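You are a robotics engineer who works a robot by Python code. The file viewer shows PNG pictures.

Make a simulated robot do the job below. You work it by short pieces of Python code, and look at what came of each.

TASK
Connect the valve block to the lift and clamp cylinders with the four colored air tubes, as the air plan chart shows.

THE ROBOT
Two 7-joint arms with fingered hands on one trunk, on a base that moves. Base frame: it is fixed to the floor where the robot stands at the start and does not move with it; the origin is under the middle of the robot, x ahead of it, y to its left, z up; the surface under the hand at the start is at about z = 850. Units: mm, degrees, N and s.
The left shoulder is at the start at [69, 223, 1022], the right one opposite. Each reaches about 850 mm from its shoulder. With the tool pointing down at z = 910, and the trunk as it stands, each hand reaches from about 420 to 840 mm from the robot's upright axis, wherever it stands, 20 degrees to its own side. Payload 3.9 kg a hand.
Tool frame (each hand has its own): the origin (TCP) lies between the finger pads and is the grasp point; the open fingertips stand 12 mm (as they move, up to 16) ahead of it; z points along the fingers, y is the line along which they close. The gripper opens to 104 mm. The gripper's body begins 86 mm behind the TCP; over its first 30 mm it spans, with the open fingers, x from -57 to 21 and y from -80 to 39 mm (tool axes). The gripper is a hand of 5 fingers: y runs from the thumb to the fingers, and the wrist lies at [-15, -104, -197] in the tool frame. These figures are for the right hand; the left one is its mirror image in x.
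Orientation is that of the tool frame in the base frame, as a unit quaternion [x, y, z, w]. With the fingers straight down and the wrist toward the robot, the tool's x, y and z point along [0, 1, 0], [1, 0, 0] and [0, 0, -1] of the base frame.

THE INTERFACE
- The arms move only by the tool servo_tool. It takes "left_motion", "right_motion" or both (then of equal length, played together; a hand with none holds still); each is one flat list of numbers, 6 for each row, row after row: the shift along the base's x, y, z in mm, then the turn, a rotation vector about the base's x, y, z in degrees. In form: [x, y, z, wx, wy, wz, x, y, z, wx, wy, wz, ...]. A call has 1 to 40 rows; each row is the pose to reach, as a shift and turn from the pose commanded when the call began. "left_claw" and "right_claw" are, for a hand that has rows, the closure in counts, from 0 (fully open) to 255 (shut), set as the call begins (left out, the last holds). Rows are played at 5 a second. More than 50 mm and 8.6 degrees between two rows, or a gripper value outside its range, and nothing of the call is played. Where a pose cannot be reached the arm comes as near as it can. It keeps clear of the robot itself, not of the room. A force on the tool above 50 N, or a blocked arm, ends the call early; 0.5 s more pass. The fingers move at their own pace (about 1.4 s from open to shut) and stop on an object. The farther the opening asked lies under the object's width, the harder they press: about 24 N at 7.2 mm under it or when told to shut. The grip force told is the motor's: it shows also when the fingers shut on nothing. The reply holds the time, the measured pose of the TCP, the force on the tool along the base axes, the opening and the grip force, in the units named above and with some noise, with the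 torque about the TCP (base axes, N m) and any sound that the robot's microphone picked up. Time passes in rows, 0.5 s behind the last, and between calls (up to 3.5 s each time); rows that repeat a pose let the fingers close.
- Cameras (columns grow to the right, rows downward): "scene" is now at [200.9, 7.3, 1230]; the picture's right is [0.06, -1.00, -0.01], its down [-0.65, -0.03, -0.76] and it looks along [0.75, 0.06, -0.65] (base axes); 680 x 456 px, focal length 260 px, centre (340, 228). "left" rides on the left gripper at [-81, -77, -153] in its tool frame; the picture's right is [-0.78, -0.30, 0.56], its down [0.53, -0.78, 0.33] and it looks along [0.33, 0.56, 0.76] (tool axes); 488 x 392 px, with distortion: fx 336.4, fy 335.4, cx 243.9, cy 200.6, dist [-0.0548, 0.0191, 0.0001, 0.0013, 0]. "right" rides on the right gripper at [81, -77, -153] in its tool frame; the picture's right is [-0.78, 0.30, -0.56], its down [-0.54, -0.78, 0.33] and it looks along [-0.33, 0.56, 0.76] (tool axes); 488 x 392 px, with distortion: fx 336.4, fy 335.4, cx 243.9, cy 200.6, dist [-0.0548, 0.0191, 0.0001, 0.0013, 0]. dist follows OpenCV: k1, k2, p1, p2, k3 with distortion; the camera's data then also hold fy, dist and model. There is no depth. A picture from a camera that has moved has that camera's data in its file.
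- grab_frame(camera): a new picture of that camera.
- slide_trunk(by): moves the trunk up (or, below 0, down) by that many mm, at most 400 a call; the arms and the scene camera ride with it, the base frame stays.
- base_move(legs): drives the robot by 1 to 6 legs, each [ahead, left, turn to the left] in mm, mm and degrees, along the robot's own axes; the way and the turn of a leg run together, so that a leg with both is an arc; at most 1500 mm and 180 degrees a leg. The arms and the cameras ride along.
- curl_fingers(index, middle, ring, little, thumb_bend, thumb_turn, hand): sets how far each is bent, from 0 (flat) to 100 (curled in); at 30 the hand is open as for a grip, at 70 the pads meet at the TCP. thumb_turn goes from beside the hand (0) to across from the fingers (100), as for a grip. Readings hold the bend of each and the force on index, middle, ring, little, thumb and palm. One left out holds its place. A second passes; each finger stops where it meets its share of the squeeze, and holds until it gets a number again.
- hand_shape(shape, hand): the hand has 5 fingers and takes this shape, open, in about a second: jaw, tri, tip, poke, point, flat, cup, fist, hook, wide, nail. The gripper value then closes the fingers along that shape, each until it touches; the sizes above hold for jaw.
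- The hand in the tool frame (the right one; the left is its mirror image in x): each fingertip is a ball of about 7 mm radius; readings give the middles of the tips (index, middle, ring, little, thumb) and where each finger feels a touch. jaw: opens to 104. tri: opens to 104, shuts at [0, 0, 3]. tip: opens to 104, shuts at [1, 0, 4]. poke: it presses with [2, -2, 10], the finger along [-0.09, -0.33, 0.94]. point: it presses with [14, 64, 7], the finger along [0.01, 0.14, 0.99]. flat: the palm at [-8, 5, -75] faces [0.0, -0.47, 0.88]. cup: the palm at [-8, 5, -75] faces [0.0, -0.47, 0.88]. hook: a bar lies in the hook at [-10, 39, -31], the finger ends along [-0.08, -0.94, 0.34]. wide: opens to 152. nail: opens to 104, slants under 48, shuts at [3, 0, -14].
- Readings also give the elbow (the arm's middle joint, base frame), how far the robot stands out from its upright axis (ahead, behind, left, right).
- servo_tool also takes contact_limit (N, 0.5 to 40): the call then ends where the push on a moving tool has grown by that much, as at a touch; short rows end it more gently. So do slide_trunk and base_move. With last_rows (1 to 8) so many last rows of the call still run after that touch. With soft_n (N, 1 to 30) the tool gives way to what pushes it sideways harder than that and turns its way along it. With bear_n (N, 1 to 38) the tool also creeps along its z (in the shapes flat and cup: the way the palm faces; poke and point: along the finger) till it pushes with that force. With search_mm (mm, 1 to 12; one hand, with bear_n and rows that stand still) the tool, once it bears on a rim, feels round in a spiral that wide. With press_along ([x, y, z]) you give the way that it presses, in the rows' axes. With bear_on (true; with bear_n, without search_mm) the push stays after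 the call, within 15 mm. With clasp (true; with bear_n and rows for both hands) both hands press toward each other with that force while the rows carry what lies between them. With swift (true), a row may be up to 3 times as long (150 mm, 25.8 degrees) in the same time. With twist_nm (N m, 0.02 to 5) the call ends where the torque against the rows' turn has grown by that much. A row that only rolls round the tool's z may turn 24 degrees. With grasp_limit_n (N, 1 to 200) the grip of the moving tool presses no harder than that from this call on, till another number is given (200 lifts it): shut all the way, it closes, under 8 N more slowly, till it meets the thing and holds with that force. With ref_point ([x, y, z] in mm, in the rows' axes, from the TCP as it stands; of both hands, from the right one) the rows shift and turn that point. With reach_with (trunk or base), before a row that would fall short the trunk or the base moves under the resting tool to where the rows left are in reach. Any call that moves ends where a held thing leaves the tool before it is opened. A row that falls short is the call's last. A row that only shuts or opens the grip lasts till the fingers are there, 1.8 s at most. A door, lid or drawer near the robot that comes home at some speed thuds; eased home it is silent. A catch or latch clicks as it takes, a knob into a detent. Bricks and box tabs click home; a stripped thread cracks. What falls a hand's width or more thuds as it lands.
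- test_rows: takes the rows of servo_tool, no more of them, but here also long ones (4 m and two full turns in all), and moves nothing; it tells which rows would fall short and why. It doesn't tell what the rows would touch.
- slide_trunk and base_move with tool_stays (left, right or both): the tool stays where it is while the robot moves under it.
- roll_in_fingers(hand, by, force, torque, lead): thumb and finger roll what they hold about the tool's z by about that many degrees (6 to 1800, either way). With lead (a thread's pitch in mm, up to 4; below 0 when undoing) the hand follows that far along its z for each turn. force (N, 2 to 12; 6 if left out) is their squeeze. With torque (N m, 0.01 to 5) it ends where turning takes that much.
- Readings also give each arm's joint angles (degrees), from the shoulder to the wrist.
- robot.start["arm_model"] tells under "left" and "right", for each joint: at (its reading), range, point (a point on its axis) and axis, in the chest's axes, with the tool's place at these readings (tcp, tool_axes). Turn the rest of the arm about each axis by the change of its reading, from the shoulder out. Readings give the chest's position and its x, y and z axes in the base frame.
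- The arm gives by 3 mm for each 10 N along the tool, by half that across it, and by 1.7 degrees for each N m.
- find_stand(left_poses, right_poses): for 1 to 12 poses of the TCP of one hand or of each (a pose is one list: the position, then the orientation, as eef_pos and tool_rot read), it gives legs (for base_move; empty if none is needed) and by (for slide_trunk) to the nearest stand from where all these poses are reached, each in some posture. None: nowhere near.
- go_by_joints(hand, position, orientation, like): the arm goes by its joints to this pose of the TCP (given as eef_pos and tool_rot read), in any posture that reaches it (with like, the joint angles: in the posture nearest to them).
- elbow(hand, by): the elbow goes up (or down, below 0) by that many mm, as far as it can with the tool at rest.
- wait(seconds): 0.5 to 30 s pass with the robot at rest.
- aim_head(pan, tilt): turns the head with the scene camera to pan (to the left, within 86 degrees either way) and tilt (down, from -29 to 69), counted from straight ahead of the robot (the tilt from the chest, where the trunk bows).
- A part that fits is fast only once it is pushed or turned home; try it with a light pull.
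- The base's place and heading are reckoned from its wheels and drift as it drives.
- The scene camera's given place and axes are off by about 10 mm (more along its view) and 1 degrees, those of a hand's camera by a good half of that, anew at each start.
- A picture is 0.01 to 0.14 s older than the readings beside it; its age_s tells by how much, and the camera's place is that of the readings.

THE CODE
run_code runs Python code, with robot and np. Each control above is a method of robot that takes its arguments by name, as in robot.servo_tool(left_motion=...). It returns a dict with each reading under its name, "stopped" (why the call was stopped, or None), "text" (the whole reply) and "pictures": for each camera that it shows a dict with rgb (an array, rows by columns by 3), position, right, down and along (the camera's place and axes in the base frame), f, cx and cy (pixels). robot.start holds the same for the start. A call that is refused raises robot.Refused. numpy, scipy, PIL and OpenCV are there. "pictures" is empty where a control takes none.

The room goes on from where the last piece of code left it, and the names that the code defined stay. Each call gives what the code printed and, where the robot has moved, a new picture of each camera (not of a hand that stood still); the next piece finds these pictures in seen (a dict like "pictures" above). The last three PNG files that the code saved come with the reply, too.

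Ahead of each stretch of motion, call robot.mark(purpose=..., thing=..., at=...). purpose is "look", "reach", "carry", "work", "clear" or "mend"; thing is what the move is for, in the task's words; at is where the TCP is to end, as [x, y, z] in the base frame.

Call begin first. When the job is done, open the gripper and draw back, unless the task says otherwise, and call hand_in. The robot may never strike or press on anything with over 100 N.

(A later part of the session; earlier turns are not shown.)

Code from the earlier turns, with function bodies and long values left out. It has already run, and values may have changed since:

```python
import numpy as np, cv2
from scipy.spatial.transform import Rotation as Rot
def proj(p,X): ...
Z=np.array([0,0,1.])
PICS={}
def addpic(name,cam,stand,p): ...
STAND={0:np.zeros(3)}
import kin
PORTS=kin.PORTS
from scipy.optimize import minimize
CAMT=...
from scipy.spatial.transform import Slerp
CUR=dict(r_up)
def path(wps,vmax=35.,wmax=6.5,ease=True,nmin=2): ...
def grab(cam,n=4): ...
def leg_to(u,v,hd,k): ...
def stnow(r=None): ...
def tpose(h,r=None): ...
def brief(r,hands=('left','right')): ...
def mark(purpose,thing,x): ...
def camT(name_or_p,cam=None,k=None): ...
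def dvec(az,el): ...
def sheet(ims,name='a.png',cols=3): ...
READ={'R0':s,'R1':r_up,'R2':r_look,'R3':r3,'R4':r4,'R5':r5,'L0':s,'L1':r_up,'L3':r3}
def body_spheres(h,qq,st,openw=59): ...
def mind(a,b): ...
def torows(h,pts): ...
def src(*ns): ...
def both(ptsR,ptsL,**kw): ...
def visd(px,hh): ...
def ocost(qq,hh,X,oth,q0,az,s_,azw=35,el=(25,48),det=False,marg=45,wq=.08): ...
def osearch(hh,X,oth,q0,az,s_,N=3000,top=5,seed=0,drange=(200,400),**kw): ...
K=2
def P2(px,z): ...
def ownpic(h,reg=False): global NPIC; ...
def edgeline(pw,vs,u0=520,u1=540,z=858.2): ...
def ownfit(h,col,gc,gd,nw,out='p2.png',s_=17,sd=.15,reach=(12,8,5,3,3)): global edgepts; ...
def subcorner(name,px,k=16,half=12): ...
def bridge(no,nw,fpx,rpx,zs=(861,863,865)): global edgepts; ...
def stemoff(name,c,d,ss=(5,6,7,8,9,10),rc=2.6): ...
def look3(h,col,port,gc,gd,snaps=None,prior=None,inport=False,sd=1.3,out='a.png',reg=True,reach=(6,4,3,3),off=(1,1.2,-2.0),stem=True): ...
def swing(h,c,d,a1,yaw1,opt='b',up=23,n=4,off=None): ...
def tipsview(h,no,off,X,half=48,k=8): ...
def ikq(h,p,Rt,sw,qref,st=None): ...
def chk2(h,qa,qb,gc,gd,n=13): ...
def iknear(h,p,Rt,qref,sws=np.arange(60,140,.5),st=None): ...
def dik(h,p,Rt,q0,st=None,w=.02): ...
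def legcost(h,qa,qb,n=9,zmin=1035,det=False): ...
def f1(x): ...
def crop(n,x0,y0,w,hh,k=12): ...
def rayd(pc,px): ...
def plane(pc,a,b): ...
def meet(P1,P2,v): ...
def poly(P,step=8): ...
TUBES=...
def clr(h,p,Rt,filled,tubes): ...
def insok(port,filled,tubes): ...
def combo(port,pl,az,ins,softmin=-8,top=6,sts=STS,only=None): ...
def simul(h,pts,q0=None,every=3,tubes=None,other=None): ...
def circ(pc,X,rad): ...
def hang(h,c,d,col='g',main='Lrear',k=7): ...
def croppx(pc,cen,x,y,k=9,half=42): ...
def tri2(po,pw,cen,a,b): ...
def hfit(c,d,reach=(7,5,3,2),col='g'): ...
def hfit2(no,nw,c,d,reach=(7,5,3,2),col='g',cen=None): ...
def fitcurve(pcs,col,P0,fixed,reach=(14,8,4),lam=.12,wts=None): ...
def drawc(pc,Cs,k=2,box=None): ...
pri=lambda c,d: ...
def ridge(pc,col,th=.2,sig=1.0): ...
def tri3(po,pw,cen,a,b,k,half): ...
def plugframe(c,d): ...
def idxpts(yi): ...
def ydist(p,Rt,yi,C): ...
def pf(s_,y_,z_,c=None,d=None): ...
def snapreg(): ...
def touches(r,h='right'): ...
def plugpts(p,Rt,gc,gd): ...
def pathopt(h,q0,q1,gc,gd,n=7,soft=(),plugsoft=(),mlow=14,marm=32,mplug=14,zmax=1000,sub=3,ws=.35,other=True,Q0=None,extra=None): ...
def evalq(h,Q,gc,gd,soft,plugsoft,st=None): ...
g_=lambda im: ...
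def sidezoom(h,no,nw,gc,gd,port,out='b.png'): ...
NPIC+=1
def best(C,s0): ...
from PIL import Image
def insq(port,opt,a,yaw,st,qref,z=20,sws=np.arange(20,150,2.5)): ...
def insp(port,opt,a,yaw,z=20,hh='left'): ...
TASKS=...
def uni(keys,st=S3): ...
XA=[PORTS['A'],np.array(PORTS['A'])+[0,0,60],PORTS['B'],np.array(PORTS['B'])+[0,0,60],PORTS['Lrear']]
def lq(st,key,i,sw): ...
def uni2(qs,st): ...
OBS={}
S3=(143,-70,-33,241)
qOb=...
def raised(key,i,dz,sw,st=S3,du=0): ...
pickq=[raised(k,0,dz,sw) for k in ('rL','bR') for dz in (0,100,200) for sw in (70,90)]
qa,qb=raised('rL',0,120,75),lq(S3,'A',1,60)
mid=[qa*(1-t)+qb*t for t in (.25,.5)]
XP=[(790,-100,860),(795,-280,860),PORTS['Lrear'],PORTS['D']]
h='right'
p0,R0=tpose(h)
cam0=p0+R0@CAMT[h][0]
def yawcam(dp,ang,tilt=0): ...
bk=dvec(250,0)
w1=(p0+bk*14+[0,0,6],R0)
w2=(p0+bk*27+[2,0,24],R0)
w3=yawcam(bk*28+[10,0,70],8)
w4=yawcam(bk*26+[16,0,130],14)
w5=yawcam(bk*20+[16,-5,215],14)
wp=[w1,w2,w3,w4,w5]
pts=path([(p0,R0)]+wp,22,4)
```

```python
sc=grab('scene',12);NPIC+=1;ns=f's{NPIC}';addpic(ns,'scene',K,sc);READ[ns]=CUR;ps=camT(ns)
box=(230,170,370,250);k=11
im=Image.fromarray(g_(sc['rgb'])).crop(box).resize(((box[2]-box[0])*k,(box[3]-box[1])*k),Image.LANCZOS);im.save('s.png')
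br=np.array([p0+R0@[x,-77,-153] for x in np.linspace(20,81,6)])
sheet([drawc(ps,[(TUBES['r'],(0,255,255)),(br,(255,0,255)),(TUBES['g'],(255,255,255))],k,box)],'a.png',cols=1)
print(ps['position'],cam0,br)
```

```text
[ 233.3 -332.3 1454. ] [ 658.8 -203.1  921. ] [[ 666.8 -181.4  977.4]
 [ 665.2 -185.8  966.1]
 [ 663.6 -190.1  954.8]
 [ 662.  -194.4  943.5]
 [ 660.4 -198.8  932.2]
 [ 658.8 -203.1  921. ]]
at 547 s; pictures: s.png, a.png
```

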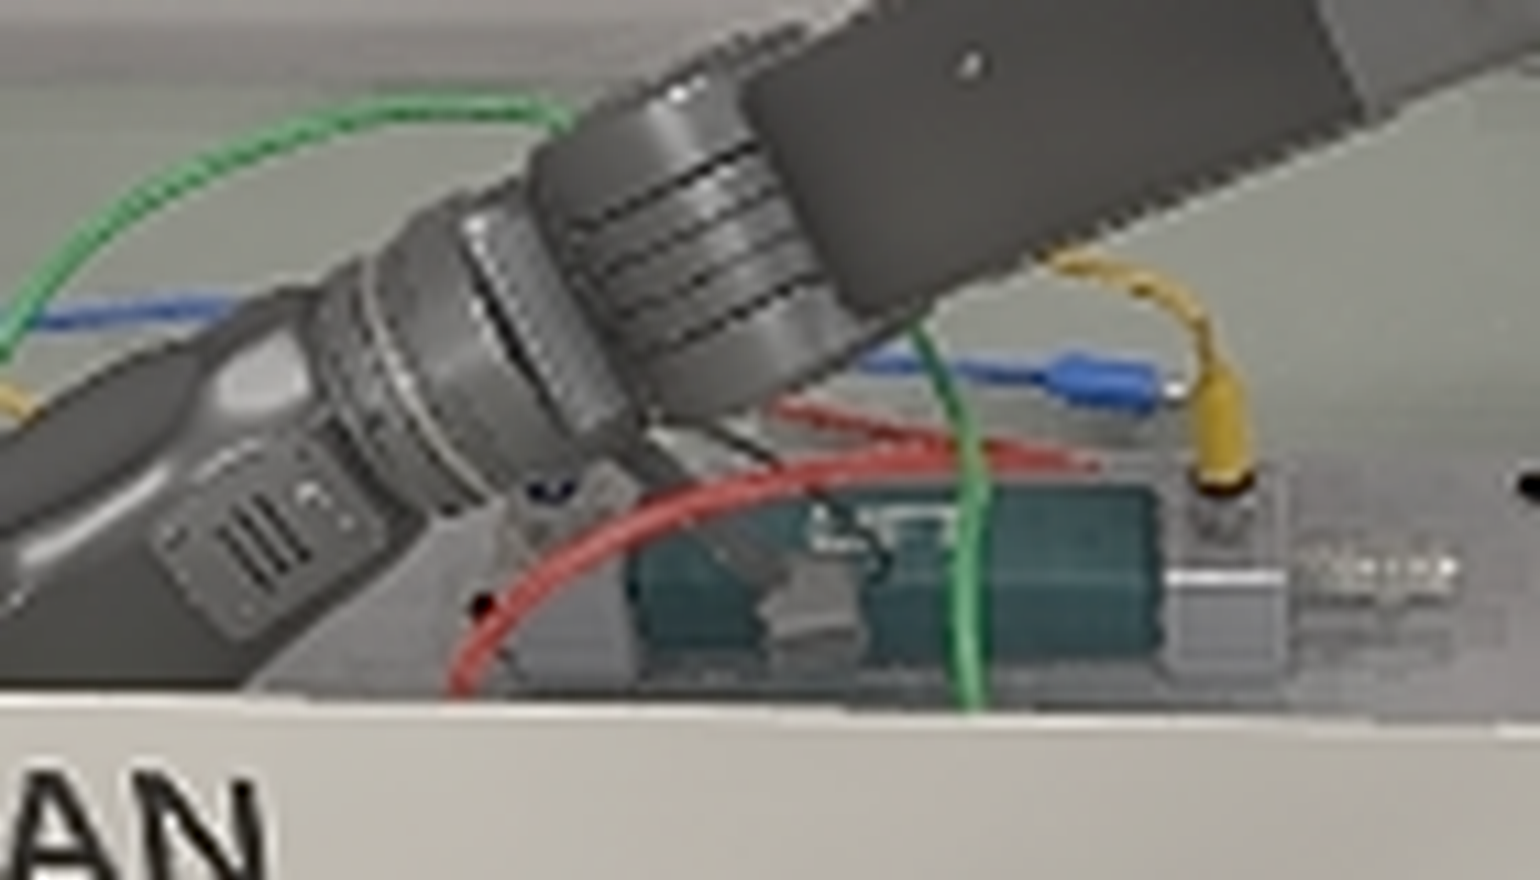

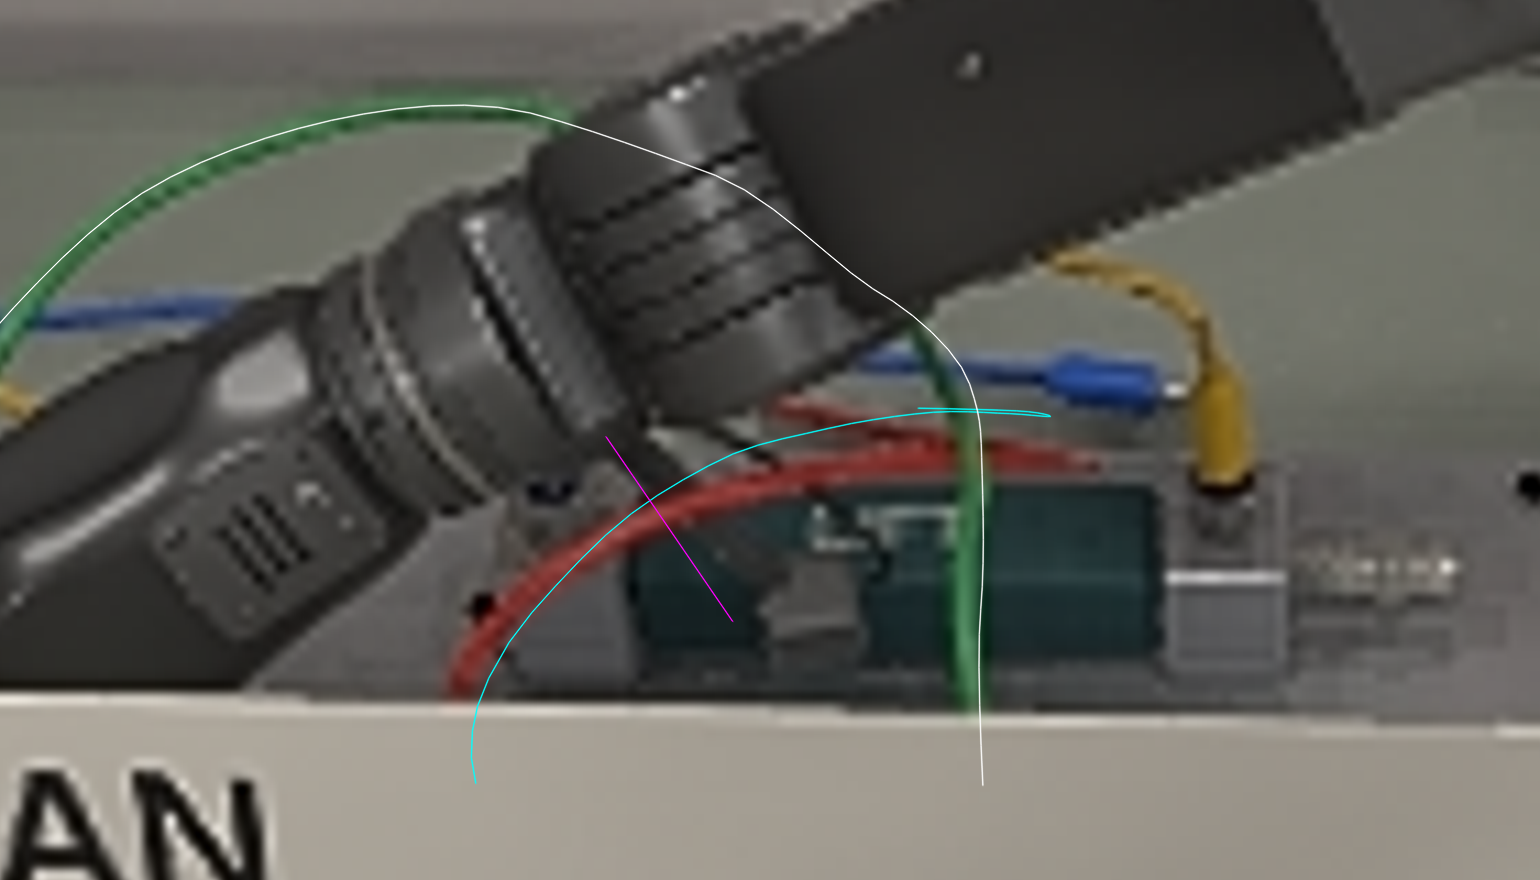

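```python
al=CAMT[h][1][:,2]
for t in (0,10,20,25): print(t,((proj(ps,p0+R0@(CAMT[h][0]-t*al))[0]-box[:2]+.5)*11).round())
CB=CAMT['right'][0]-20*al
print(CB)
RED=poly([[590,-160,950],[593,-163,973],[606,-172,983],[628,-187,983],[652,-205,974],[677,-226,957],[703,-248,935],[728,-266,908],[752,-276,880],[778,-265,860],[792,-230,853]],4)
sheet([drawc(ps,[(RED,(0,255,255)),(np.array([p0+R0@CB,p0+R0@[20,-85,-165]]),(255,0,255))],k,box)],'a.png',cols=1)
HS1=np.r_[[x for x in kin.HS if x[0]<40],[[*CB,19],[*(CB*.75+.25*np.array([15,-85,-165])),10],[*(CB*.5+.5*np.array([15,-85,-165])),10]],[[0,22,3,8],[0,-22,3,9],[0,27,-12,8],[0,-28,-12,9],[2,36,-30,9.5],[0,-36,-30,11]]]
GP=np.array(PORTS['D'])+np.linspace(0,28,6)[:,None]*Z;YP=np.array(PORTS['C'])+np.linspace(0,28,6)[:,None]*Z
G4,Y4=poly(TUBES['g'],4),poly(TUBES['y'],4)
def cl2(p,Rm):
    P=p+HS1[:,:3]@Rm.T;r=HS1[:,3];f=lambda T_,rr:(np.linalg.norm(P[:,None]-T_[None],axis=-1).min(1)-r-rr).min()
    return f(RED,3),f(G4,3),f(Y4,3),f(np.r_[GP,YP],7),(kin.dlow(P)-r).min(),(kin.dchart(P)-r).min()
def mkw(x):
    x=x.reshape(-1,6);return [(p0+a[:3],Rot.from_rotvec(np.radians(a[3:])).as_matrix()@R0) for a in x]
def cost(x):
    W_=[(p0,R0)]+mkw(x)+[(p0+[-10,30,215],Rot.from_euler('z',14,degrees=True).as_matrix()@R0)];c=0
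    for (pa,Ra),(pb,Rb) in zip(W_[:-1],W_[1:]):
        sl=Slerp([0,1],Rot.from_matrix([Ra,Rb]));ln=np.linalg.norm(pb-pa)+2.5*np.degrees(Rot.from_matrix(Rb@Ra.T).magnitude());c+=ln*.25
        for t in (.17,.33,.5,.67,.83,1):
            v=np.array(cl2(pa+(pb-pa)*t,sl(t).as_matrix()));c+=(np.maximum(0,np.array([6,5,5,6,7,35])-v)**2*[1,.5,.5,3,3,.5]).sum()*max(ln,20)/120
    return c
best_=None
for x0 in ([-8,-22,12,0,0,4, -32,-28,30,0,0,18, -30,10,70,0,0,20],[0,0,20,0,0,0,-10,15,45,0,0,5,-20,25,90,0,0,10],[-5,-12,18,0,0,8,-20,-5,45,8,0,18,-25,20,90,0,0,18]):
    o=minimize(cost,np.array(x0,float),method='BFGS',options=dict(maxiter=40));print(round(o.fun),o.x.reshape(-1,6).round().tolist())
    if best_ is None or o.fun<best_.fun: best_=o
pts=path([(p0,R0)]+mkw(best_.x)+[(p0+[-10,30,215],Rot.from_euler('z',14,degrees=True).as_matrix()@R0)],20,4)
print(np.array([[*p,*cl2(p,Rm)] for p,Rm in [(p0,R0)]+pts]))
```

```text
0 [733. 622.]
10 [774. 615.]
20 [816. 608.]
25 [837. 605.]
[  87.7  -88.1 -168.2]
172 [[-9.0, -27.0, 32.0, -8.0, 2.0, -32.0], [-40.0, -25.0, 42.0, -11.0, 1.0, 5.0], [-30.0, 7.0, 72.0, -4.0, -0.0, 9.0]]
96 [[-4.0, 10.0, 8.0, 1.0, -4.0, 8.0], [-1.0, 12.0, 26.0, 0.0, -4.0, 8.0], [-55.0, 53.0, 176.0, -1.0, -4.0, 9.0]]
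129 [[-6.0, -3.0, 24.0, 5.0, 1.0, 16.0], [-38.0, -9.0, 25.0, 5.0, 1.0, 16.0], [-33.0, 34.0, 79.0, 5.0, 1.0, 16.0]]
[[ 645.3  -14.9  938.2    1.8    5.3   20.2    5.5   15.8  102.8]
 [ 643.4  -12.6  938.5    4.2    5.5   21.1    4.2   12.8  102.4]
 [ 641.4   -8.8  940.6   10.     6.    21.2    4.7    8.   103.8]
 [ 640.9   -5.3  945.3   13.1    4.8   20.5    8.8    8.3  107.6]
 [ 643.9   -3.   963.1    5.9   -0.4   19.3   22.7   28.1  113.5]
 [ 642.1    0.6  982.     6.4   -7.5   14.2   38.7   47.3  114.9]
 [ 637.1    5.5 1000.    11.8    9.    17.8   54.8   59.8  105.7]
 [ 630.3   11.  1017.3   19.8   27.9   30.8   68.8   74.2   92.6]
 [ 622.5   16.8 1034.    29.5   47.    47.1   84.    89.9   80.1]
 [ 614.2   22.6 1050.5   40.5   66.1   64.8  100.2  106.6   69.2]
 [ 605.8   28.2 1067.    53.8   85.4   83.2  117.3  124.2   60.7]
 [ 598.1   33.2 1084.1   69.2  104.8  102.   135.4  141.8   49.1]
 [ 592.2   36.9 1102.1   86.7  124.1  121.1  154.2  157.9   40.5]
 [ 592.1   37.2 1121.   105.5  136.1  138.4  172.7  176.7   43. ]
 [ 604.2   31.1 1134.6  119.9  137.7  146.6  184.   186.7   59. ]
 [ 619.1   23.6 1144.3  132.6  137.8  151.8  192.5  193.2   77.5]
 [ 629.9   18.  1150.3  141.7  138.6  155.6  198.5  198.1   90.7]
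 [ 635.3   15.1 1153.2  146.3  139.4  157.6  201.6  200.7   97.2]]
at 547 s; pictures: a.png
```

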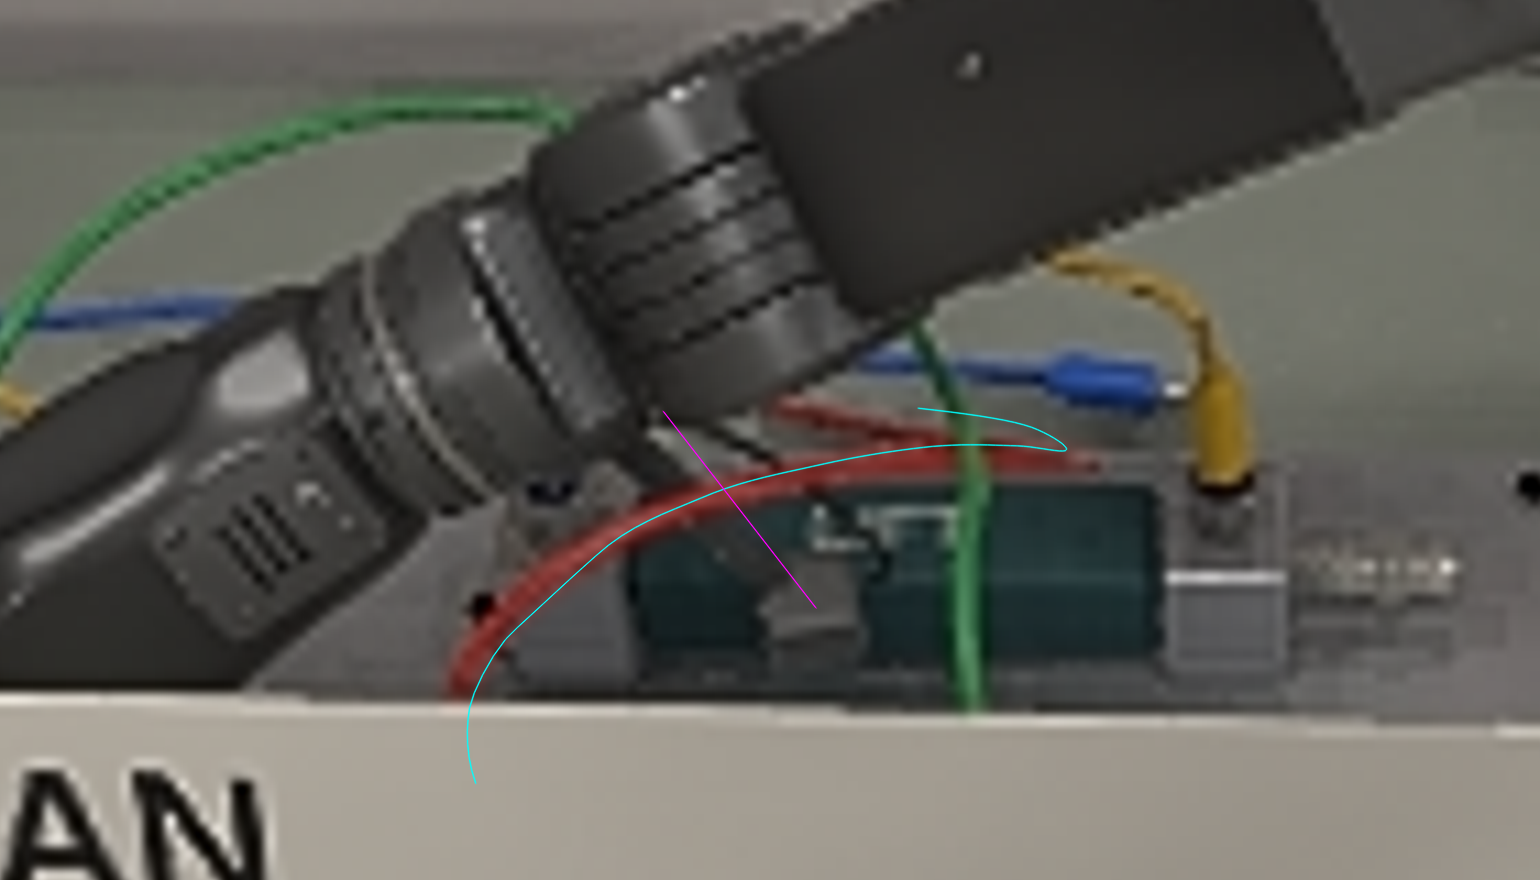

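```python
HS1[np.argmax(HS1[:,0]),3]=15
HS1=np.r_[HS1,[[0,-46,-62,14],[0,-49,-78,18]]]
pE=(p0+[-30,35,200],Rot.from_euler('z',10,degrees=True).as_matrix()@R0)
def cost(x):
    W_=[(p0,R0)]+mkw(x)+[pE];c=0
    for (pa,Ra),(pb,Rb) in zip(W_[:-1],W_[1:]):
        sl=Slerp([0,1],Rot.from_matrix([Ra,Rb]));ln=np.linalg.norm(pb-pa)+2.5*np.degrees(Rot.from_matrix(Rb@Ra.T).magnitude());c+=ln*.15;n=8 if pb is not pE[0] else 14
        for t in np.arange(1,n+1)/n:
            v=np.array(cl2(pa+(pb-pa)*t,sl(t).as_matrix()));c+=(np.maximum(0,np.array([5,5,5,6,7,35])-v)**2*[.6,2,.5,3,3,.5]).sum()*max(ln,20)/20/n
    return c+((x-x0)**2).sum()/60
x0=np.array([-8,-23,10,0,0,5, -40,-20,18,0,0,13, -42,25,24,0,0,12, -42,32,70,0,0,11.])
o=minimize(cost,x0,method='BFGS',options=dict(maxiter=40));print(round(o.fun),o.x.reshape(-1,6).round().tolist())
wp=mkw(o.x)+[pE];pts=path([(p0,R0)]+wp,18,4)
print(np.array([[*p,*cl2(p,Rm)] for p,Rm in [(p0,R0)]+pts]));o2=simul(h,pts,every=3)
```

```text
163 [[-3.0, -18.0, 12.0, -4.0, 2.0, -11.0], [-46.0, -23.0, 30.0, -3.0, 1.0, 6.0], [-44.0, 22.0, 23.0, 1.0, 1.0, 11.0], [-40.0, 35.0, 67.0, 1.0, 1.0, 11.0]]
[[ 645.3  -14.9  938.2    1.8    5.3   20.2    5.5   19.8  102.8]
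 [ 645.2  -18.4  939.9   -2.6    8.    21.2    5.5   24.8  100.9]
 [ 644.5  -24.6  943.3   -0.5   10.4   22.4    7.4   27.3   97.2]
 [ 643.1  -30.3  947.2    2.5   10.3   24.8    8.7   25.3   92.7]
 [ 640.4  -33.2  951.5    7.5   11.    28.7   12.7   27.7   89.8]
 [ 630.8  -34.9  956.7   10.3    5.8   38.5   13.4   32.6   85. ]
 [ 617.4  -36.2  962.1   12.2    7.    52.1   17.4   36.2   76.8]
 [ 605.3  -37.1  966.3   14.5   12.4   59.8   24.3   40.2   70.3]
 [ 599.8  -37.5  968.1   16.3   11.8   60.4   27.7   46.8   67. ]
 [ 600.1  -22.3  965.6   -1.3   14.2   45.3   21.3   44.7   72.1]
 [ 600.5   -5.1  962.9   -0.5    9.2   29.1   21.3   42.5   75.6]
 [ 601.6   10.9  964.6   14.9    3.2   16.4   22.8   40.2   82.3]
 [ 603.2   16.8  980.9    9.1    9.5   17.7   33.5   49.3   87.8]
 [ 604.7   19.6  998.1    7.2   21.1   25.6   48.4   60.    84.3]
 [ 606.2   20.  1015.4   13.2   34.3   37.2   64.8   74.1   77.6]
 [ 607.6   20.  1032.8   25.3   48.6   50.6   81.6   89.6   72.9]
 [ 609.1   20.1 1050.2   40.1   63.7   65.2   98.7  105.8   71.2]
 [ 610.5   20.1 1067.7   56.1   79.4   80.4  115.9  122.5   66.1]
 [ 611.8   20.1 1085.1   72.8   95.5   96.2  133.2  139.4   61.4]
 [ 613.    20.1 1102.5   89.7  112.   112.4  150.5  156.5   60.5]
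 [ 614.2   20.1 1119.9  106.9  128.6  128.9  167.9  173.8   63.5]
 [ 615.    20.1 1132.1  119.   140.1  140.5  180.1  186.    67.7]
 [ 615.3   20.1 1138.2  125.1  144.9  146.4  186.2  192.1   70.4]]
   x y z | q1..q7 | sw arm big low soft other
[[ 645.2  -18.4  939.9   73.8   46.9 -110.1   81.1   22.    26.1  -25.6  109.    54.3  100.9    1.1   -2.7   74.7]
 [ 640.4  -33.2  951.5   72.9   51.8 -106.    91.8   25.7   12.5  -26.4  104.7   62.4   89.8   13.6   -4.5   76.3]
 [ 605.3  -37.1  966.3   81.6   50.7 -116.3   92.4   19.6   22.9  -20.9  111.2   76.9   70.3   24.6   -4.    88.5]
 [ 600.5   -5.1  962.9   80.6   43.5 -116.7   81.4   18.    34.   -20.2  112.8   65.3   75.6   19.4    3.1   71. ]
 [ 604.7   19.6  998.1   85.    40.8 -117.6   78.9   17.6   36.2  -15.8  113.    74.9   84.3   34.9    9.4   32.3]
 [ 609.1   20.1 1050.2   93.2   42.6 -120.2   83.4   16.5   34.7   -9.9  113.7   96.4   71.2   67.8   29.7    1.9]
 [ 613.    20.1 1102.5  101.7   43.6 -123.    86.5   15.3   34.1   -3.5  114.5  114.6   60.5  113.2   76.6   -1.8]
 [ 615.3   20.1 1138.2  107.4   43.7 -124.9   87.6   14.6   34.3    1.   115.3  126.7   70.4  146.7  111.3   24.8]
 [ 615.3   20.1 1138.2  107.4   43.7 -124.9   87.6   14.6   34.3    1.   115.3  126.7   70.4  146.7  111.3   24.8]]
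rows 22 min [ 54.3  60.5   1.1 -15.2  -7.2] limit margin [ 62.6  63.4  22.1  51.6 138.3  78.1 145.1]
at 547 s; pictures: none, as the robot has not moved
```

```python
def W(dp,yaw): return p0+np.array(dp,float),Rot.from_euler('z',yaw,degrees=True).as_matrix()@R0
wp=[W([-6,-21,11],-1),W([-43,-21,24],9),W([-44,18,26],12),W([-40,30,70],12),W([-22,10,200],10)]
ptsR=path([(p0,R0)]+wp,22,4)
pl0,Rl0=tpose('left');ptsL=path([(pl0,Rl0),(pl0+[-60,190,70],Rot.from_euler('z',22,degrees=True).as_matrix()@Rl0)],22,4)
stn=stnow();qR_=np.array(CUR['right_joint angles']);qL_=np.array(CUR['left_joint angles']);tab=[]
for i in range(max(len(ptsR),len(ptsL))):
    a_,b_=ptsR[min(i,len(ptsR)-1)],ptsL[min(i,len(ptsL)-1)];qR_=dik('right',*a_,qR_);qL_=dik('left',*b_,qL_);sL=body_spheres('left',qL_,stn)
    tab.append([*a_[0],*cl2(*a_),mind(body_spheres('right',qR_,stn,20),sL),(kin.dbig(sL[0])-sL[1]).min()])
print(np.array(tab),qR_,qL_)
qWait=np.array([114,12,-107,84,-43,44,60.]);qPre=raised('rL',0,215,85,du=5);print(qPre)
def sweep(hh,qa,qb,st,oth,n=11,ow=59):
    o=[]
    for t in np.linspace(0,1,n):
        q_=np.array(qa)*(1-t)+np.array(qb)*t;s_=body_spheres(hh,q_,st,ow);o.append([*kin.fk(hh,q_,st)[3],(kin.dbig(s_[0])-s_[1]).min(),(s_[0][:,2]-s_[1]).min(),mind(s_,oth)])
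    return np.array(o)
print('left');print(sweep('left',qL_,qPre,stn,body_spheres('right',qR_,stn,20)))
print('right');print(sweep('right',qR_,qWait,stn,body_spheres('left',qPre,stn),ow=20))
def drive(sa,sb,qR,qL,n=13):
    a0,a1=sa[2],sb[2];ph=np.radians(a1-a0);D=np.array(sb[:2])-sa[:2];o=[]
    for t in np.linspace(0,1,n):
        z_=complex(*D)*(np.exp(1j*ph*t)-1)/(np.exp(1j*ph)-1);s0=(sa[0]+z_.real,sa[1]+z_.imag,a0+(a1-a0)*t,241);row=list(s0[:3])
        for hh,q_ in (('right',qR),('left',qL)):
            s_=body_spheres(hh,q_,s0);row+=[*kin.fk(hh,q_,s0)[3],(kin.dbig(s_[0])-s_[1]).min()]
        o.append(row)
    return np.array(o)
print(drive((145,-320,45.6),S3,qWait,qPre));print(leg_to(*S3[:3],K))
ocost(qWait,'right',XP,uni2(pickq+mid,S3),qOb,220,S3,det=True)
```

```text
[[ 644.1  -23.5  941.9   -5.6    9.4   22.6    6.1   23.9  101.    87.5   45.6]
 [ 638.5  -35.9  949.9    1.3   10.5   29.1   11.9   34.3   95.9  110.1   55.7]
 [ 622.8  -35.9  956.2    2.6    3.6   45.    11.    37.5   86.   130.9   68.1]
 [ 605.8  -35.9  960.9    4.    12.    56.2   18.6   38.5   71.5  151.8   80.9]
 [ 601.8  -26.6  962.9   -5.2   12.2   47.6   18.9   43.    72.6  162.3   93.8]
 [ 601.4   -5.6  963.5    1.6    7.8   28.6   21.6   41.3   77.7  162.3  106.8]
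 [ 602.1    9.5  974.1    7.1    7.2   19.4   30.7   48.1   84.2  163.   120. ]
 [ 604.    14.   994.5    5.7   18.9   25.6   46.6   59.8   84.8  169.9  133.2]
 [ 606.1   15.1 1015.3   15.3   34.3   38.4   65.7   76.3   77.4  178.3  146.5]
 [ 608.5   14.9 1036.1   30.8   51.2   54.    85.6   94.8   72.6  187.3  159.8]
 [ 611.1   14.  1056.9   48.8   69.    71.2  105.9  114.1   72.2  193.3  169.2]
 [ 613.8   12.  1077.5   67.9   87.3   89.4  126.4  133.9   65.7  195.2  173.9]
 [ 616.8    8.4 1098.    87.4  105.   108.2  147.   154.1   64.6  192.6  173.9]
 [ 619.9    3.  1118.   107.1  122.3  127.1  167.2  174.3   68.8  193.9  173.9]
 [ 622.2   -2.  1131.6  120.8  132.7  140.5  180.1  188.4   74.3  197.2  173.9]
 [ 623.3   -4.9 1138.2  127.6  137.9  147.2  186.5  195.4   77.7  199.5  173.9]] [ 108.3   47.9 -125.4   90.1   12.1   35.6    1.7] [ 65.6  21.  -47.9  55.9  85.7 -38.8 -72.4]
[ 84.   39.4 -83.5  83.6  41.2 -97.8  56. ]
left
[[ 582.6  265.  1087.9  173.9 1053.4  199.5]
 [ 564.5  253.7 1077.   169.4 1046.4  195.7]
 [ 541.7  247.9 1066.   166.2 1040.5  197.2]
 [ 515.3  247.  1056.3  163.2 1037.   204.4]
 [ 486.6  250.3 1049.   160.2 1035.8  208.5]
 [ 456.5  256.9 1044.7  157.6 1025.5  204.4]
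 [ 426.1  266.  1043.6  156.6 1020.1  201.7]
 [ 395.8  277.  1045.8  159.1 1020.4  202.1]
 [ 366.1  289.1 1051.1  166.8 1026.9  207.8]
 [ 337.1  301.9 1059.4  180.8 1039.5  219.9]
 [ 309.   314.9 1070.7  200.5 1057.9  238.2]]
right
[[ 623.3   -4.9 1138.2   77.7 1095.9  238.2]
 [ 597.3   11.9 1145.7   60.4 1111.3  208.4]
 [ 571.7   26.9 1152.1   47.7 1126.3  180.7]
 [ 546.6   40.4 1157.5   43.5 1141.2  155.3]
 [ 522.3   52.6 1162.2   49.7 1147.9  132.3]
 [ 498.6   63.8 1166.5   63.3 1151.2  111.9]
 [ 475.6   74.2 1170.4   79.4 1154.2   94.3]
 [ 453.2   84.1 1174.3   94.1 1157.1   79.9]
 [ 431.1   93.5 1178.2   97.2 1160.1   66.8]
 [ 409.3  102.6 1182.4  103.5 1163.3   51.8]
 [ 387.5  111.4 1186.9  113.6 1166.9   37.5]]
[[ 145.  -320.    45.6  387.2  115.7 1193.1  119.9  308.8  319.3 1076.8  206.2]
 [ 131.6 -301.9   39.1  421.9  103.4 1193.1  120.2  367.3  314.5 1076.8  180.8]
 [ 120.3 -282.3   32.5  455.    87.2 1193.1  120.   424.8  303.2 1076.8  159. ]
 [ 111.4 -261.6   26.   486.    67.3 1193.1   98.4  480.6  285.3 1076.8  142.3]
 [ 104.9 -240.    19.4  514.5   44.  1193.1   76.1  534.1  261.2 1076.8  132.9]
 [ 100.8 -217.9   12.9  540.2   17.6 1193.1   56.3  584.4  231.2 1076.8  131.9]
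 [  99.4 -195.4    6.3  562.7  -11.6 1193.1   48.   631.   195.6 1076.8  139. ]
 [ 100.5 -172.8   -0.2  581.8  -43.1 1193.1   55.6  673.3  154.9 1076.8  133.8]
 [ 104.1 -150.6   -6.8  597.1  -76.6 1193.1   69.6  710.6  109.7 1076.8  132.3]
 [ 110.3 -128.9  -13.3  608.5 -111.6 1193.1   79.9  742.5   60.5 1076.8  133. ]
 [ 118.9 -108.1  -19.9  615.8 -147.7 1193.1   87.7  768.6    8.  1076.8  112.8]
 [ 129.9  -88.3  -26.4  619.  -184.4 1193.1   93.3  788.5  -47.2 1076.8   92.5]
 [ 143.   -70.   -33.   618.  -221.3 1193.1   96.1  802.  -104.2 1076.8   79.4]]
[31.1, 274.5, -78.6]
 q [114.0, 12.0, -107.0, 84.0, -43.0, 44.0, 60.0] tcp [ 618.  -221.3 1193.1] cam [ 493.6 -344.9 1264.7] 
    px [[112, 192], [-22, 235], [103, 169], [181, 107]] dist 558 el 46 az -140 clear 96 31 59 cost 640
at 547 s; pictures: none, as the robot has not moved
```

```python
qWait=np.array([113,21,-108,84,-40,44,55.])
def jpts(hh,qa,qb,st,n=6): return [tuple(kin.fk(hh,np.array(qa)*(1-t)+np.array(qb)*t,st)[3:5]) for t in np.linspace(0,1,n+1)[1:]]
wpR=[W([-6,-21,11],-1),W([-43,-21,24],9),W([-44,18,26],12),W([-40,30,70],12)]
pa_=path([(p0,R0)]+wpR+[W([-30,22,130],11)],22,4,ease=False);qm=np.array(CUR['right_joint angles'])
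for p,Rm in pa_: qm=dik('right',p,Rm,qm)
q1_=qm+[17,0,-3,0,0,0,0];tail=[tuple(kin.fk('right',q1_,stn)[3:5])]+jpts('right',q1_+[3,0,0,0,0,0,0],qWait,stn,4)
ptsR=pa_+path([pa_[-1]]+tail,32,6.5,ease=False);ptsR=ptsR[:-1]+[(ptsR[-2][0]*.3+ptsR[-1][0]*.7,Slerp([0,1],Rot.from_matrix([ptsR[-2][1],ptsR[-1][1]]))(.7).as_matrix()),ptsR[-1]]
qLm=np.array(CUR['left_joint angles'])+[12,12,0,0,-5,0,12]
ptsL=path([(pl0,Rl0),tuple(kin.fk('left',qLm,stn)[3:5])]+jpts('left',qLm,qPre,stn,6),28,6.2)
print(len(pa_),len(ptsR),len(ptsL))
qR_=np.array(CUR['right_joint angles']);qL_=np.array(CUR['left_joint angles']);tab=[]
for i in range(max(len(ptsR),len(ptsL))):
    a_,b_=ptsR[min(i,len(ptsR)-1)],ptsL[min(i,len(ptsL)-1)];qR_=dik('right',*a_,qR_);qL_=dik('left',*b_,qL_);sL=body_spheres('left',qL_,stn);sR=body_spheres('right',qR_,stn,20)
    tab.append([*a_[0],*cl2(*a_)[:4],(kin.dbig(sR[0])-sR[1]).min(),mind(sR,sL),*b_[0],(kin.dbig(sL[0])-sL[1]).min()])
print(np.array(tab).round(),qR_,qL_)
print(drive((145,-320,45.6),S3,qR_,qL_)[:,[0,1,2,6,10]].T)
print(robot.test_rows(right_motion=torows('right',ptsR+[ptsR[-1]]*max(0,len(ptsL)-len(ptsR))),left_motion=torows('left',ptsL+[ptsL[-1]]*max(0,len(ptsR)-len(ptsL))))['text'])
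```

```text
11 24 30
[[ 642.  -33.  947.   -2.   12.   25.   11.   61.   97.  642.   85. 1026.   48.]
 [ 629.  -36.  954.    2.    4.   39.   10.   67.  122.  641.  103. 1040.   63.]
 [ 610.  -36.  960.    4.    9.   56.   16.   70.  151.  639.  125. 1056.   82.]
 [ 602.  -34.  963.   -0.   14.   54.   21.   70.  175.  636.  147. 1072.  100.]
 [ 602.  -13.  963.   -4.   10.   35.   20.   67.  183.  631.  169. 1087.  119.]
 [ 602.    7.  967.    9.    6.   20.   27.   66.  190.  626.  192. 1101.  138.]
 [ 603.   13.  987.    5.   14.   23.   40.   74.  197.  617.  214. 1114.  155.]
 [ 605.   15. 1008.   11.   28.   33.   58.   80.  206.  604.  235. 1125.  169.]
 [ 608.   15. 1028.   24.   44.   48.   78.   74.  201.  587.  240. 1125.  169.]
 [ 611.   12. 1049.   42.   61.   64.   98.   73.  186.  573.  236. 1114.  166.]
 [ 615.    7. 1068.   60.   77.   81.  118.   71.  176.  559.  233. 1100.  164.]
 [ 627.    8. 1096.   88.  101.  104.  146.   74.  172.  544.  233. 1090.  162.]
 [ 636.    9. 1125.  115.  123.  131.  175.   84.  177.  529.  235. 1082.  161.]
 [ 642.   12. 1154.  142.  139.  160.  203.   98.  185.  513.  237. 1075.  161.]
 [ 646.   16. 1184.  167.  157.  190.  231.  114.  193.  497.  239. 1069.  158.]
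 [ 647.   24. 1212.  190.  174.  219.  259.  129.  204.  482.  243. 1064.  156.]
 [ 627.   36. 1226.  212.  195.  236.  274.  127.  183.  467.  248. 1060.  156.]
 [ 600.   47. 1232.  223.  209.  248.  284.  118.  155.  452.  253. 1057.  155.]
 [ 572.   58. 1229.  234.  221.  253.  288.  109.  127.  437.  258. 1055.  154.]
 [ 545.   67. 1219.  240.  228.  255.  286.   98.  100.  423.  263. 1054.  154.]
 [ 517.   76. 1210.  250.  241.  261.  288.   96.   71.  409.  269. 1053.  155.]
 [ 490.   86. 1202.  263.  256.  270.  294.  101.   45.  395.  274. 1053.  156.]
 [ 471.   93. 1197.  275.  270.  279.  301.  110.   30.  382.  280. 1054.  159.]
 [ 463.   96. 1195.  281.  276.  283.  304.  114.   28.  369.  286. 1056.  163.]
 [ 463.   96. 1195.  281.  276.  283.  304.  114.   35.  356.  292. 1058.  169.]
 [ 463.   96. 1195.  281.  276.  283.  304.  114.   42.  344.  297. 1060.  174.]
 [ 463.   96. 1195.  281.  276.  283.  304.  114.   50.  332.  303. 1063.  182.]
 [ 463.   96. 1195.  281.  276.  283.  304.  114.   59.  321.  309. 1066.  190.]
 [ 463.   96. 1195.  281.  276.  283.  304.  114.   67.  313.  313. 1069.  197.]
 [ 463.   96. 1195.  281.  276.  283.  304.  114.   70.  309.  315. 1071.  201.]] [ 129.7   11.  -135.4   84.     4.3   37.6   25.2] [  74.7   37.6  -68.7   83.6   31.5 -102.6   49.4]
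[[ 145.   131.6  120.3  111.4  104.9  100.8   99.4  100.5  104.1  110.3  118.9  129.9  143. ]
 [-320.  -301.9 -282.3 -261.6 -240.  -217.9 -195.4 -172.8 -150.6 -128.9 -108.1  -88.3  -70. ]
 [  45.6   39.1   32.5   26.    19.4   12.9    6.3   -0.2   -6.8  -13.3  -19.9  -26.4  -33. ]
 [ 120.6  101.    82.8   67.5   61.7   69.6   83.6   94.7  102.3  107.4  109.7  109.   105.4]
 [ 206.2  180.8  159.   142.3  132.9  131.9  133.5  127.5  121.   118.6  112.8   92.5   79.4]]
every row is in reach
left fingertips at the last pose, as now bent (base frame): [[146.0, 477.0, 1065.0], [130.0, 477.0, 1072.0], [117.0, 477.0, 1083.0], [112.0, 473.0, 1107.0], [151.0, 360.0, 1069.0]]
right fingertips at the last pose, as now bent (base frame): [[363.0, 265.0, 1186.0], [389.0, 242.0, 1232.0], [383.0, 243.0, 1249.0], [379.0, 242.0, 1261.0], [396.0, 286.0, 1202.0]]
at 547 s; pictures: scene
```

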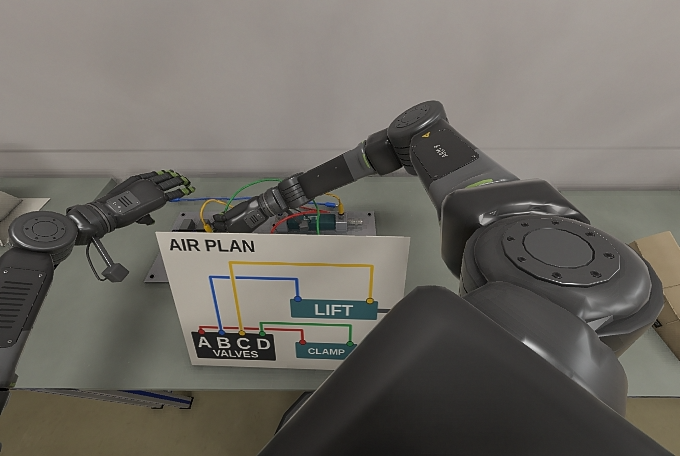

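```python
ptsR=path([(p0,R0)]+wpR+[W([-30,22,130],11),W([-5,20,285],8)],21,4)
qR_=np.array(CUR['right_joint angles'])
for p,Rm in ptsR: qR_=dik('right',p,Rm,qR_)
dv=drive((145,-320,45.6),S3,qR_,qL_);print(len(ptsR),qR_,dv[:,6].round(),dv[-1])
print(np.array([cl2(*a_)[:4] for a_ in ptsR[:10]]).T)
assert dv[:,6].min()>45
mark('clear','green tube plug in port D',ptsR[-1][0])
r=both(ptsR,ptsL)
sc=grab('scene',8);Image.fromarray(g_(sc['rgb'])).crop((130,140,400,260)).resize((1620,720),Image.LANCZOS).save('s.png')
```

```text
21 [ 119.6   45.3 -128.4   86.6   11.4   38.6   12.9] [137. 148. 162. 170. 157. 141. 122. 103.  93.  96. 110. 124. 117.] [ 143.   -70.   -33.   563.9 -490.1 1229.9  117.4  802.  -104.2 1076.8   79.4]
[[-5.3  1.5  2.4  4.1 -3.8 -1.2  8.7  4.7 11.3 23.8]
 [ 9.4 11.1  3.6 11.1 12.5  9.8  5.9 15.  28.8 43.6]
 [22.4 28.5 43.4 56.  49.9 31.8 19.3 23.1 33.6 47.4]
 [ 6.  12.1 10.7 17.9 19.3 20.7 28.1 41.6 59.  77.6]]
t 554.5 stopped: None | trunk [-387.0, 5.0] chest [ 125.4 -342.1 1270.1]
left T [ 308.5  316.  1069.2] F(t) [0.1 0.3 0.1] Tq [0.0, 0.01, 0.03] w 103.5 gf 0.1 ff [0.1, 0.0, 0.1, 0.1, 0.1, 0.0] 
    q [75.6, 37.8, -70.3, 83.8, 32.3, -102.4, 50.2] sw 75 clear 233
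right T [ 638.6   -2.1 1225.2] F(t) [-0.7 -1.5 -0.1] Tq [0.02, 0.01, -0.02] w 27.2 gf 0.0 ff [0.0, 0.1, 0.0, 0.0, 0.0, 0.0] 
    q [119.4, 47.6, -126.6, 88.3, 7.7, 38.5, 15.4] sw 113 clear 145
  >> left joints allow a turn about the tool's z of : [110.0, -90.0]
  >> right joints allow a turn about the tool's z of : [70.0, -190.0]
at 555 s; pictures: scene, right, left, s.png
```

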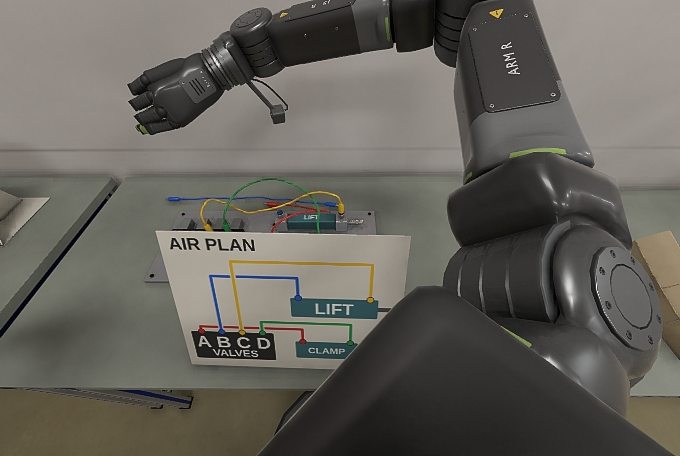

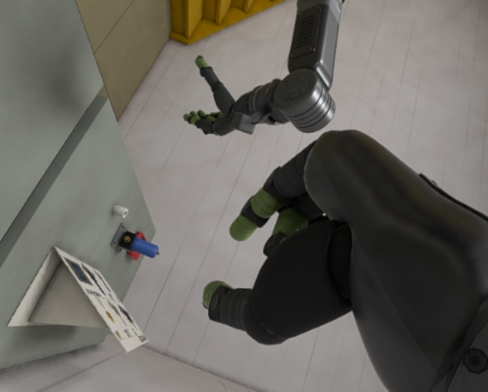

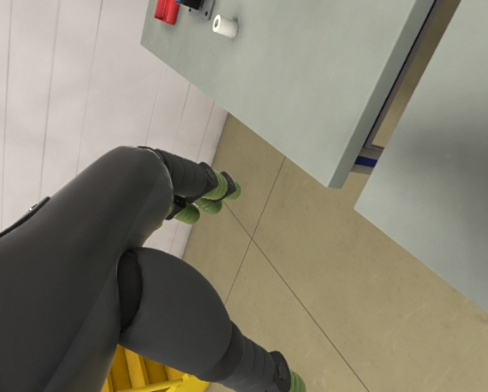

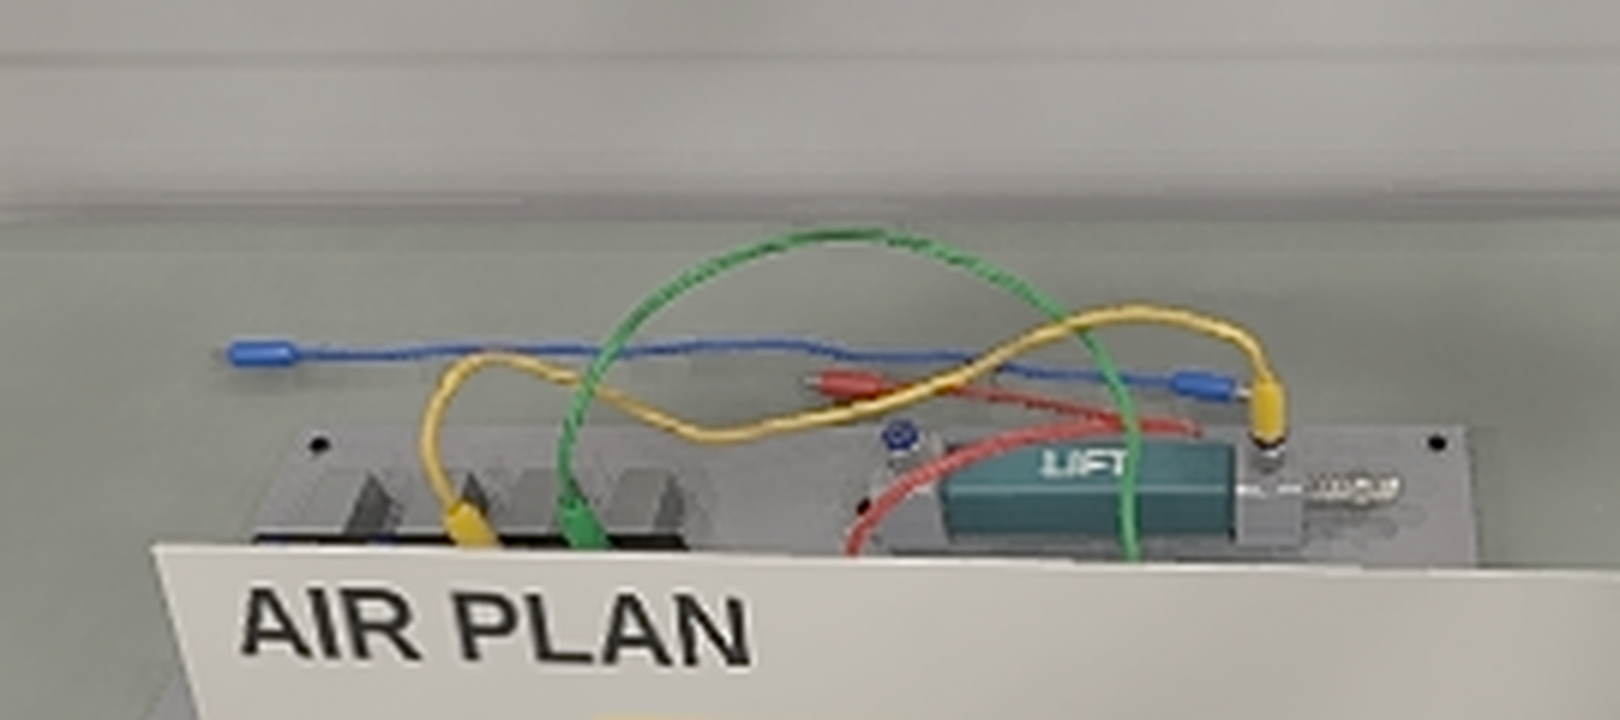

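```python
NPIC+=1;nsA=f's{NPIC}';addpic(nsA,'scene',K,grab('scene',12));READ[nsA]=CUR
dv=drive((145,-320,45.6),S3,CUR['right_joint angles'],CUR['left_joint angles']);print(dv[:,6].min(),dv[:,10].min())
leg=leg_to(*S3[:3],K);print(leg)
mark('reach','loose plug of the red tube',dv[-1,7:10])
r=robot.base_move(legs=[leg]);STAND[3]=STAND[2].copy();K=3;brief(r);print(r['robot x, y, heading'])
r=robot.aim_head(pan=35,tilt=52);brief(r,[])
NPIC+=1;nsB=f's{NPIC}';addpic(nsB,'scene',K,grab('scene',12));READ[nsB]=CUR
Image.fromarray(g_(PICS[nsB][2]['rgb'])).resize((1360,912),Image.LANCZOS).save('s.png')
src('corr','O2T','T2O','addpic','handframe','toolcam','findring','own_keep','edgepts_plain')
```

```text
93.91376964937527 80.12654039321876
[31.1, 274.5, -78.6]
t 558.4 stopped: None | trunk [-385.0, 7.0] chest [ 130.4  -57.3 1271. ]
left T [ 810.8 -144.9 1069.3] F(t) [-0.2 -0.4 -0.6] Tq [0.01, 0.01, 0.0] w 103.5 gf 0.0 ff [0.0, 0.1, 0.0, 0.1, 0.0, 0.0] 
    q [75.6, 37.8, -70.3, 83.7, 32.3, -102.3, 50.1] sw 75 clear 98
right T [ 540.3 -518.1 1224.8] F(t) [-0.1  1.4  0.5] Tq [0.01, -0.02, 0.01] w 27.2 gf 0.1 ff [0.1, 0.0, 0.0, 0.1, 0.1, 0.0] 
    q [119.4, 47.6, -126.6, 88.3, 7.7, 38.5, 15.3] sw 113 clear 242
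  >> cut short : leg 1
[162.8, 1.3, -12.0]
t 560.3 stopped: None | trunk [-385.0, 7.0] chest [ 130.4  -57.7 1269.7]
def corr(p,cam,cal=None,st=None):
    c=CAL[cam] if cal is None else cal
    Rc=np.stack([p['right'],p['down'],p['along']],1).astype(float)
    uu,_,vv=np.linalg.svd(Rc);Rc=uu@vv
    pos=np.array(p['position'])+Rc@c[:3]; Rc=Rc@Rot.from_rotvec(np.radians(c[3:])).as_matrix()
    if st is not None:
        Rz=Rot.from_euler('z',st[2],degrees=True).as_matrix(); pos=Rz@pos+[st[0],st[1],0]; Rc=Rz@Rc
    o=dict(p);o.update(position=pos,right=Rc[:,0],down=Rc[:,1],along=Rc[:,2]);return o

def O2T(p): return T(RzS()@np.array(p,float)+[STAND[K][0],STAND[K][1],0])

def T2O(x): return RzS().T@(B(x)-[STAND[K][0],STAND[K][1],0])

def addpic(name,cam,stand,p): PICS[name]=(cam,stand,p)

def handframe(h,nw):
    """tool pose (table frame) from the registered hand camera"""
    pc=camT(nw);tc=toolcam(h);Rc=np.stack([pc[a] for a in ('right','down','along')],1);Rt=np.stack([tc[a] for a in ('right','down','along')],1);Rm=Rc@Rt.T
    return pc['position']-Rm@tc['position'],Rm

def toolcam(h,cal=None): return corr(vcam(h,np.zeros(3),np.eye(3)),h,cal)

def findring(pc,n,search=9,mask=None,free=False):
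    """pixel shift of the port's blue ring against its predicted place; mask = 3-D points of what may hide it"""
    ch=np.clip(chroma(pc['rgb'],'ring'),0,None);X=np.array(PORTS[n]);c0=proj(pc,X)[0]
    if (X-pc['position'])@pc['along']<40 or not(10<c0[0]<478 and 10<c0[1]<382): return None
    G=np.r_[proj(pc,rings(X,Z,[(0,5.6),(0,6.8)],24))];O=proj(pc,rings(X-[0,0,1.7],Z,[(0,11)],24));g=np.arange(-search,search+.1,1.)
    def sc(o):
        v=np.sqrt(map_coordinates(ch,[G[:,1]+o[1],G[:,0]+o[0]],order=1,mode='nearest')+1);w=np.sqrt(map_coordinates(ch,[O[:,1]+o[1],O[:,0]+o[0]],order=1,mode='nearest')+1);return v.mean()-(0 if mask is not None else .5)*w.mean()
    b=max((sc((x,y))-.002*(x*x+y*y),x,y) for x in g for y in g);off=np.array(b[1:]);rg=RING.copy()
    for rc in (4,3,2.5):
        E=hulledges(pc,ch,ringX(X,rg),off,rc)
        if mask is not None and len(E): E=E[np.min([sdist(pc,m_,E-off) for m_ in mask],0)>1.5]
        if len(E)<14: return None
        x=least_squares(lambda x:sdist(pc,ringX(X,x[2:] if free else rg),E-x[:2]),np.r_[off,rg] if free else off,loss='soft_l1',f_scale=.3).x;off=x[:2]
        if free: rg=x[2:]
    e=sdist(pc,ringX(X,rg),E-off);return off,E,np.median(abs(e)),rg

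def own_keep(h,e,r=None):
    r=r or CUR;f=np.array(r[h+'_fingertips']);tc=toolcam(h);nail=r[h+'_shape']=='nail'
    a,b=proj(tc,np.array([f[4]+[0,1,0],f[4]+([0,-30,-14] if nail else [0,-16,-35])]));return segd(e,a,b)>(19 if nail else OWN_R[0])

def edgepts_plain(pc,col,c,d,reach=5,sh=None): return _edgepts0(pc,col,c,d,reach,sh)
at 560 s; pictures: scene, right, left, s.png
```

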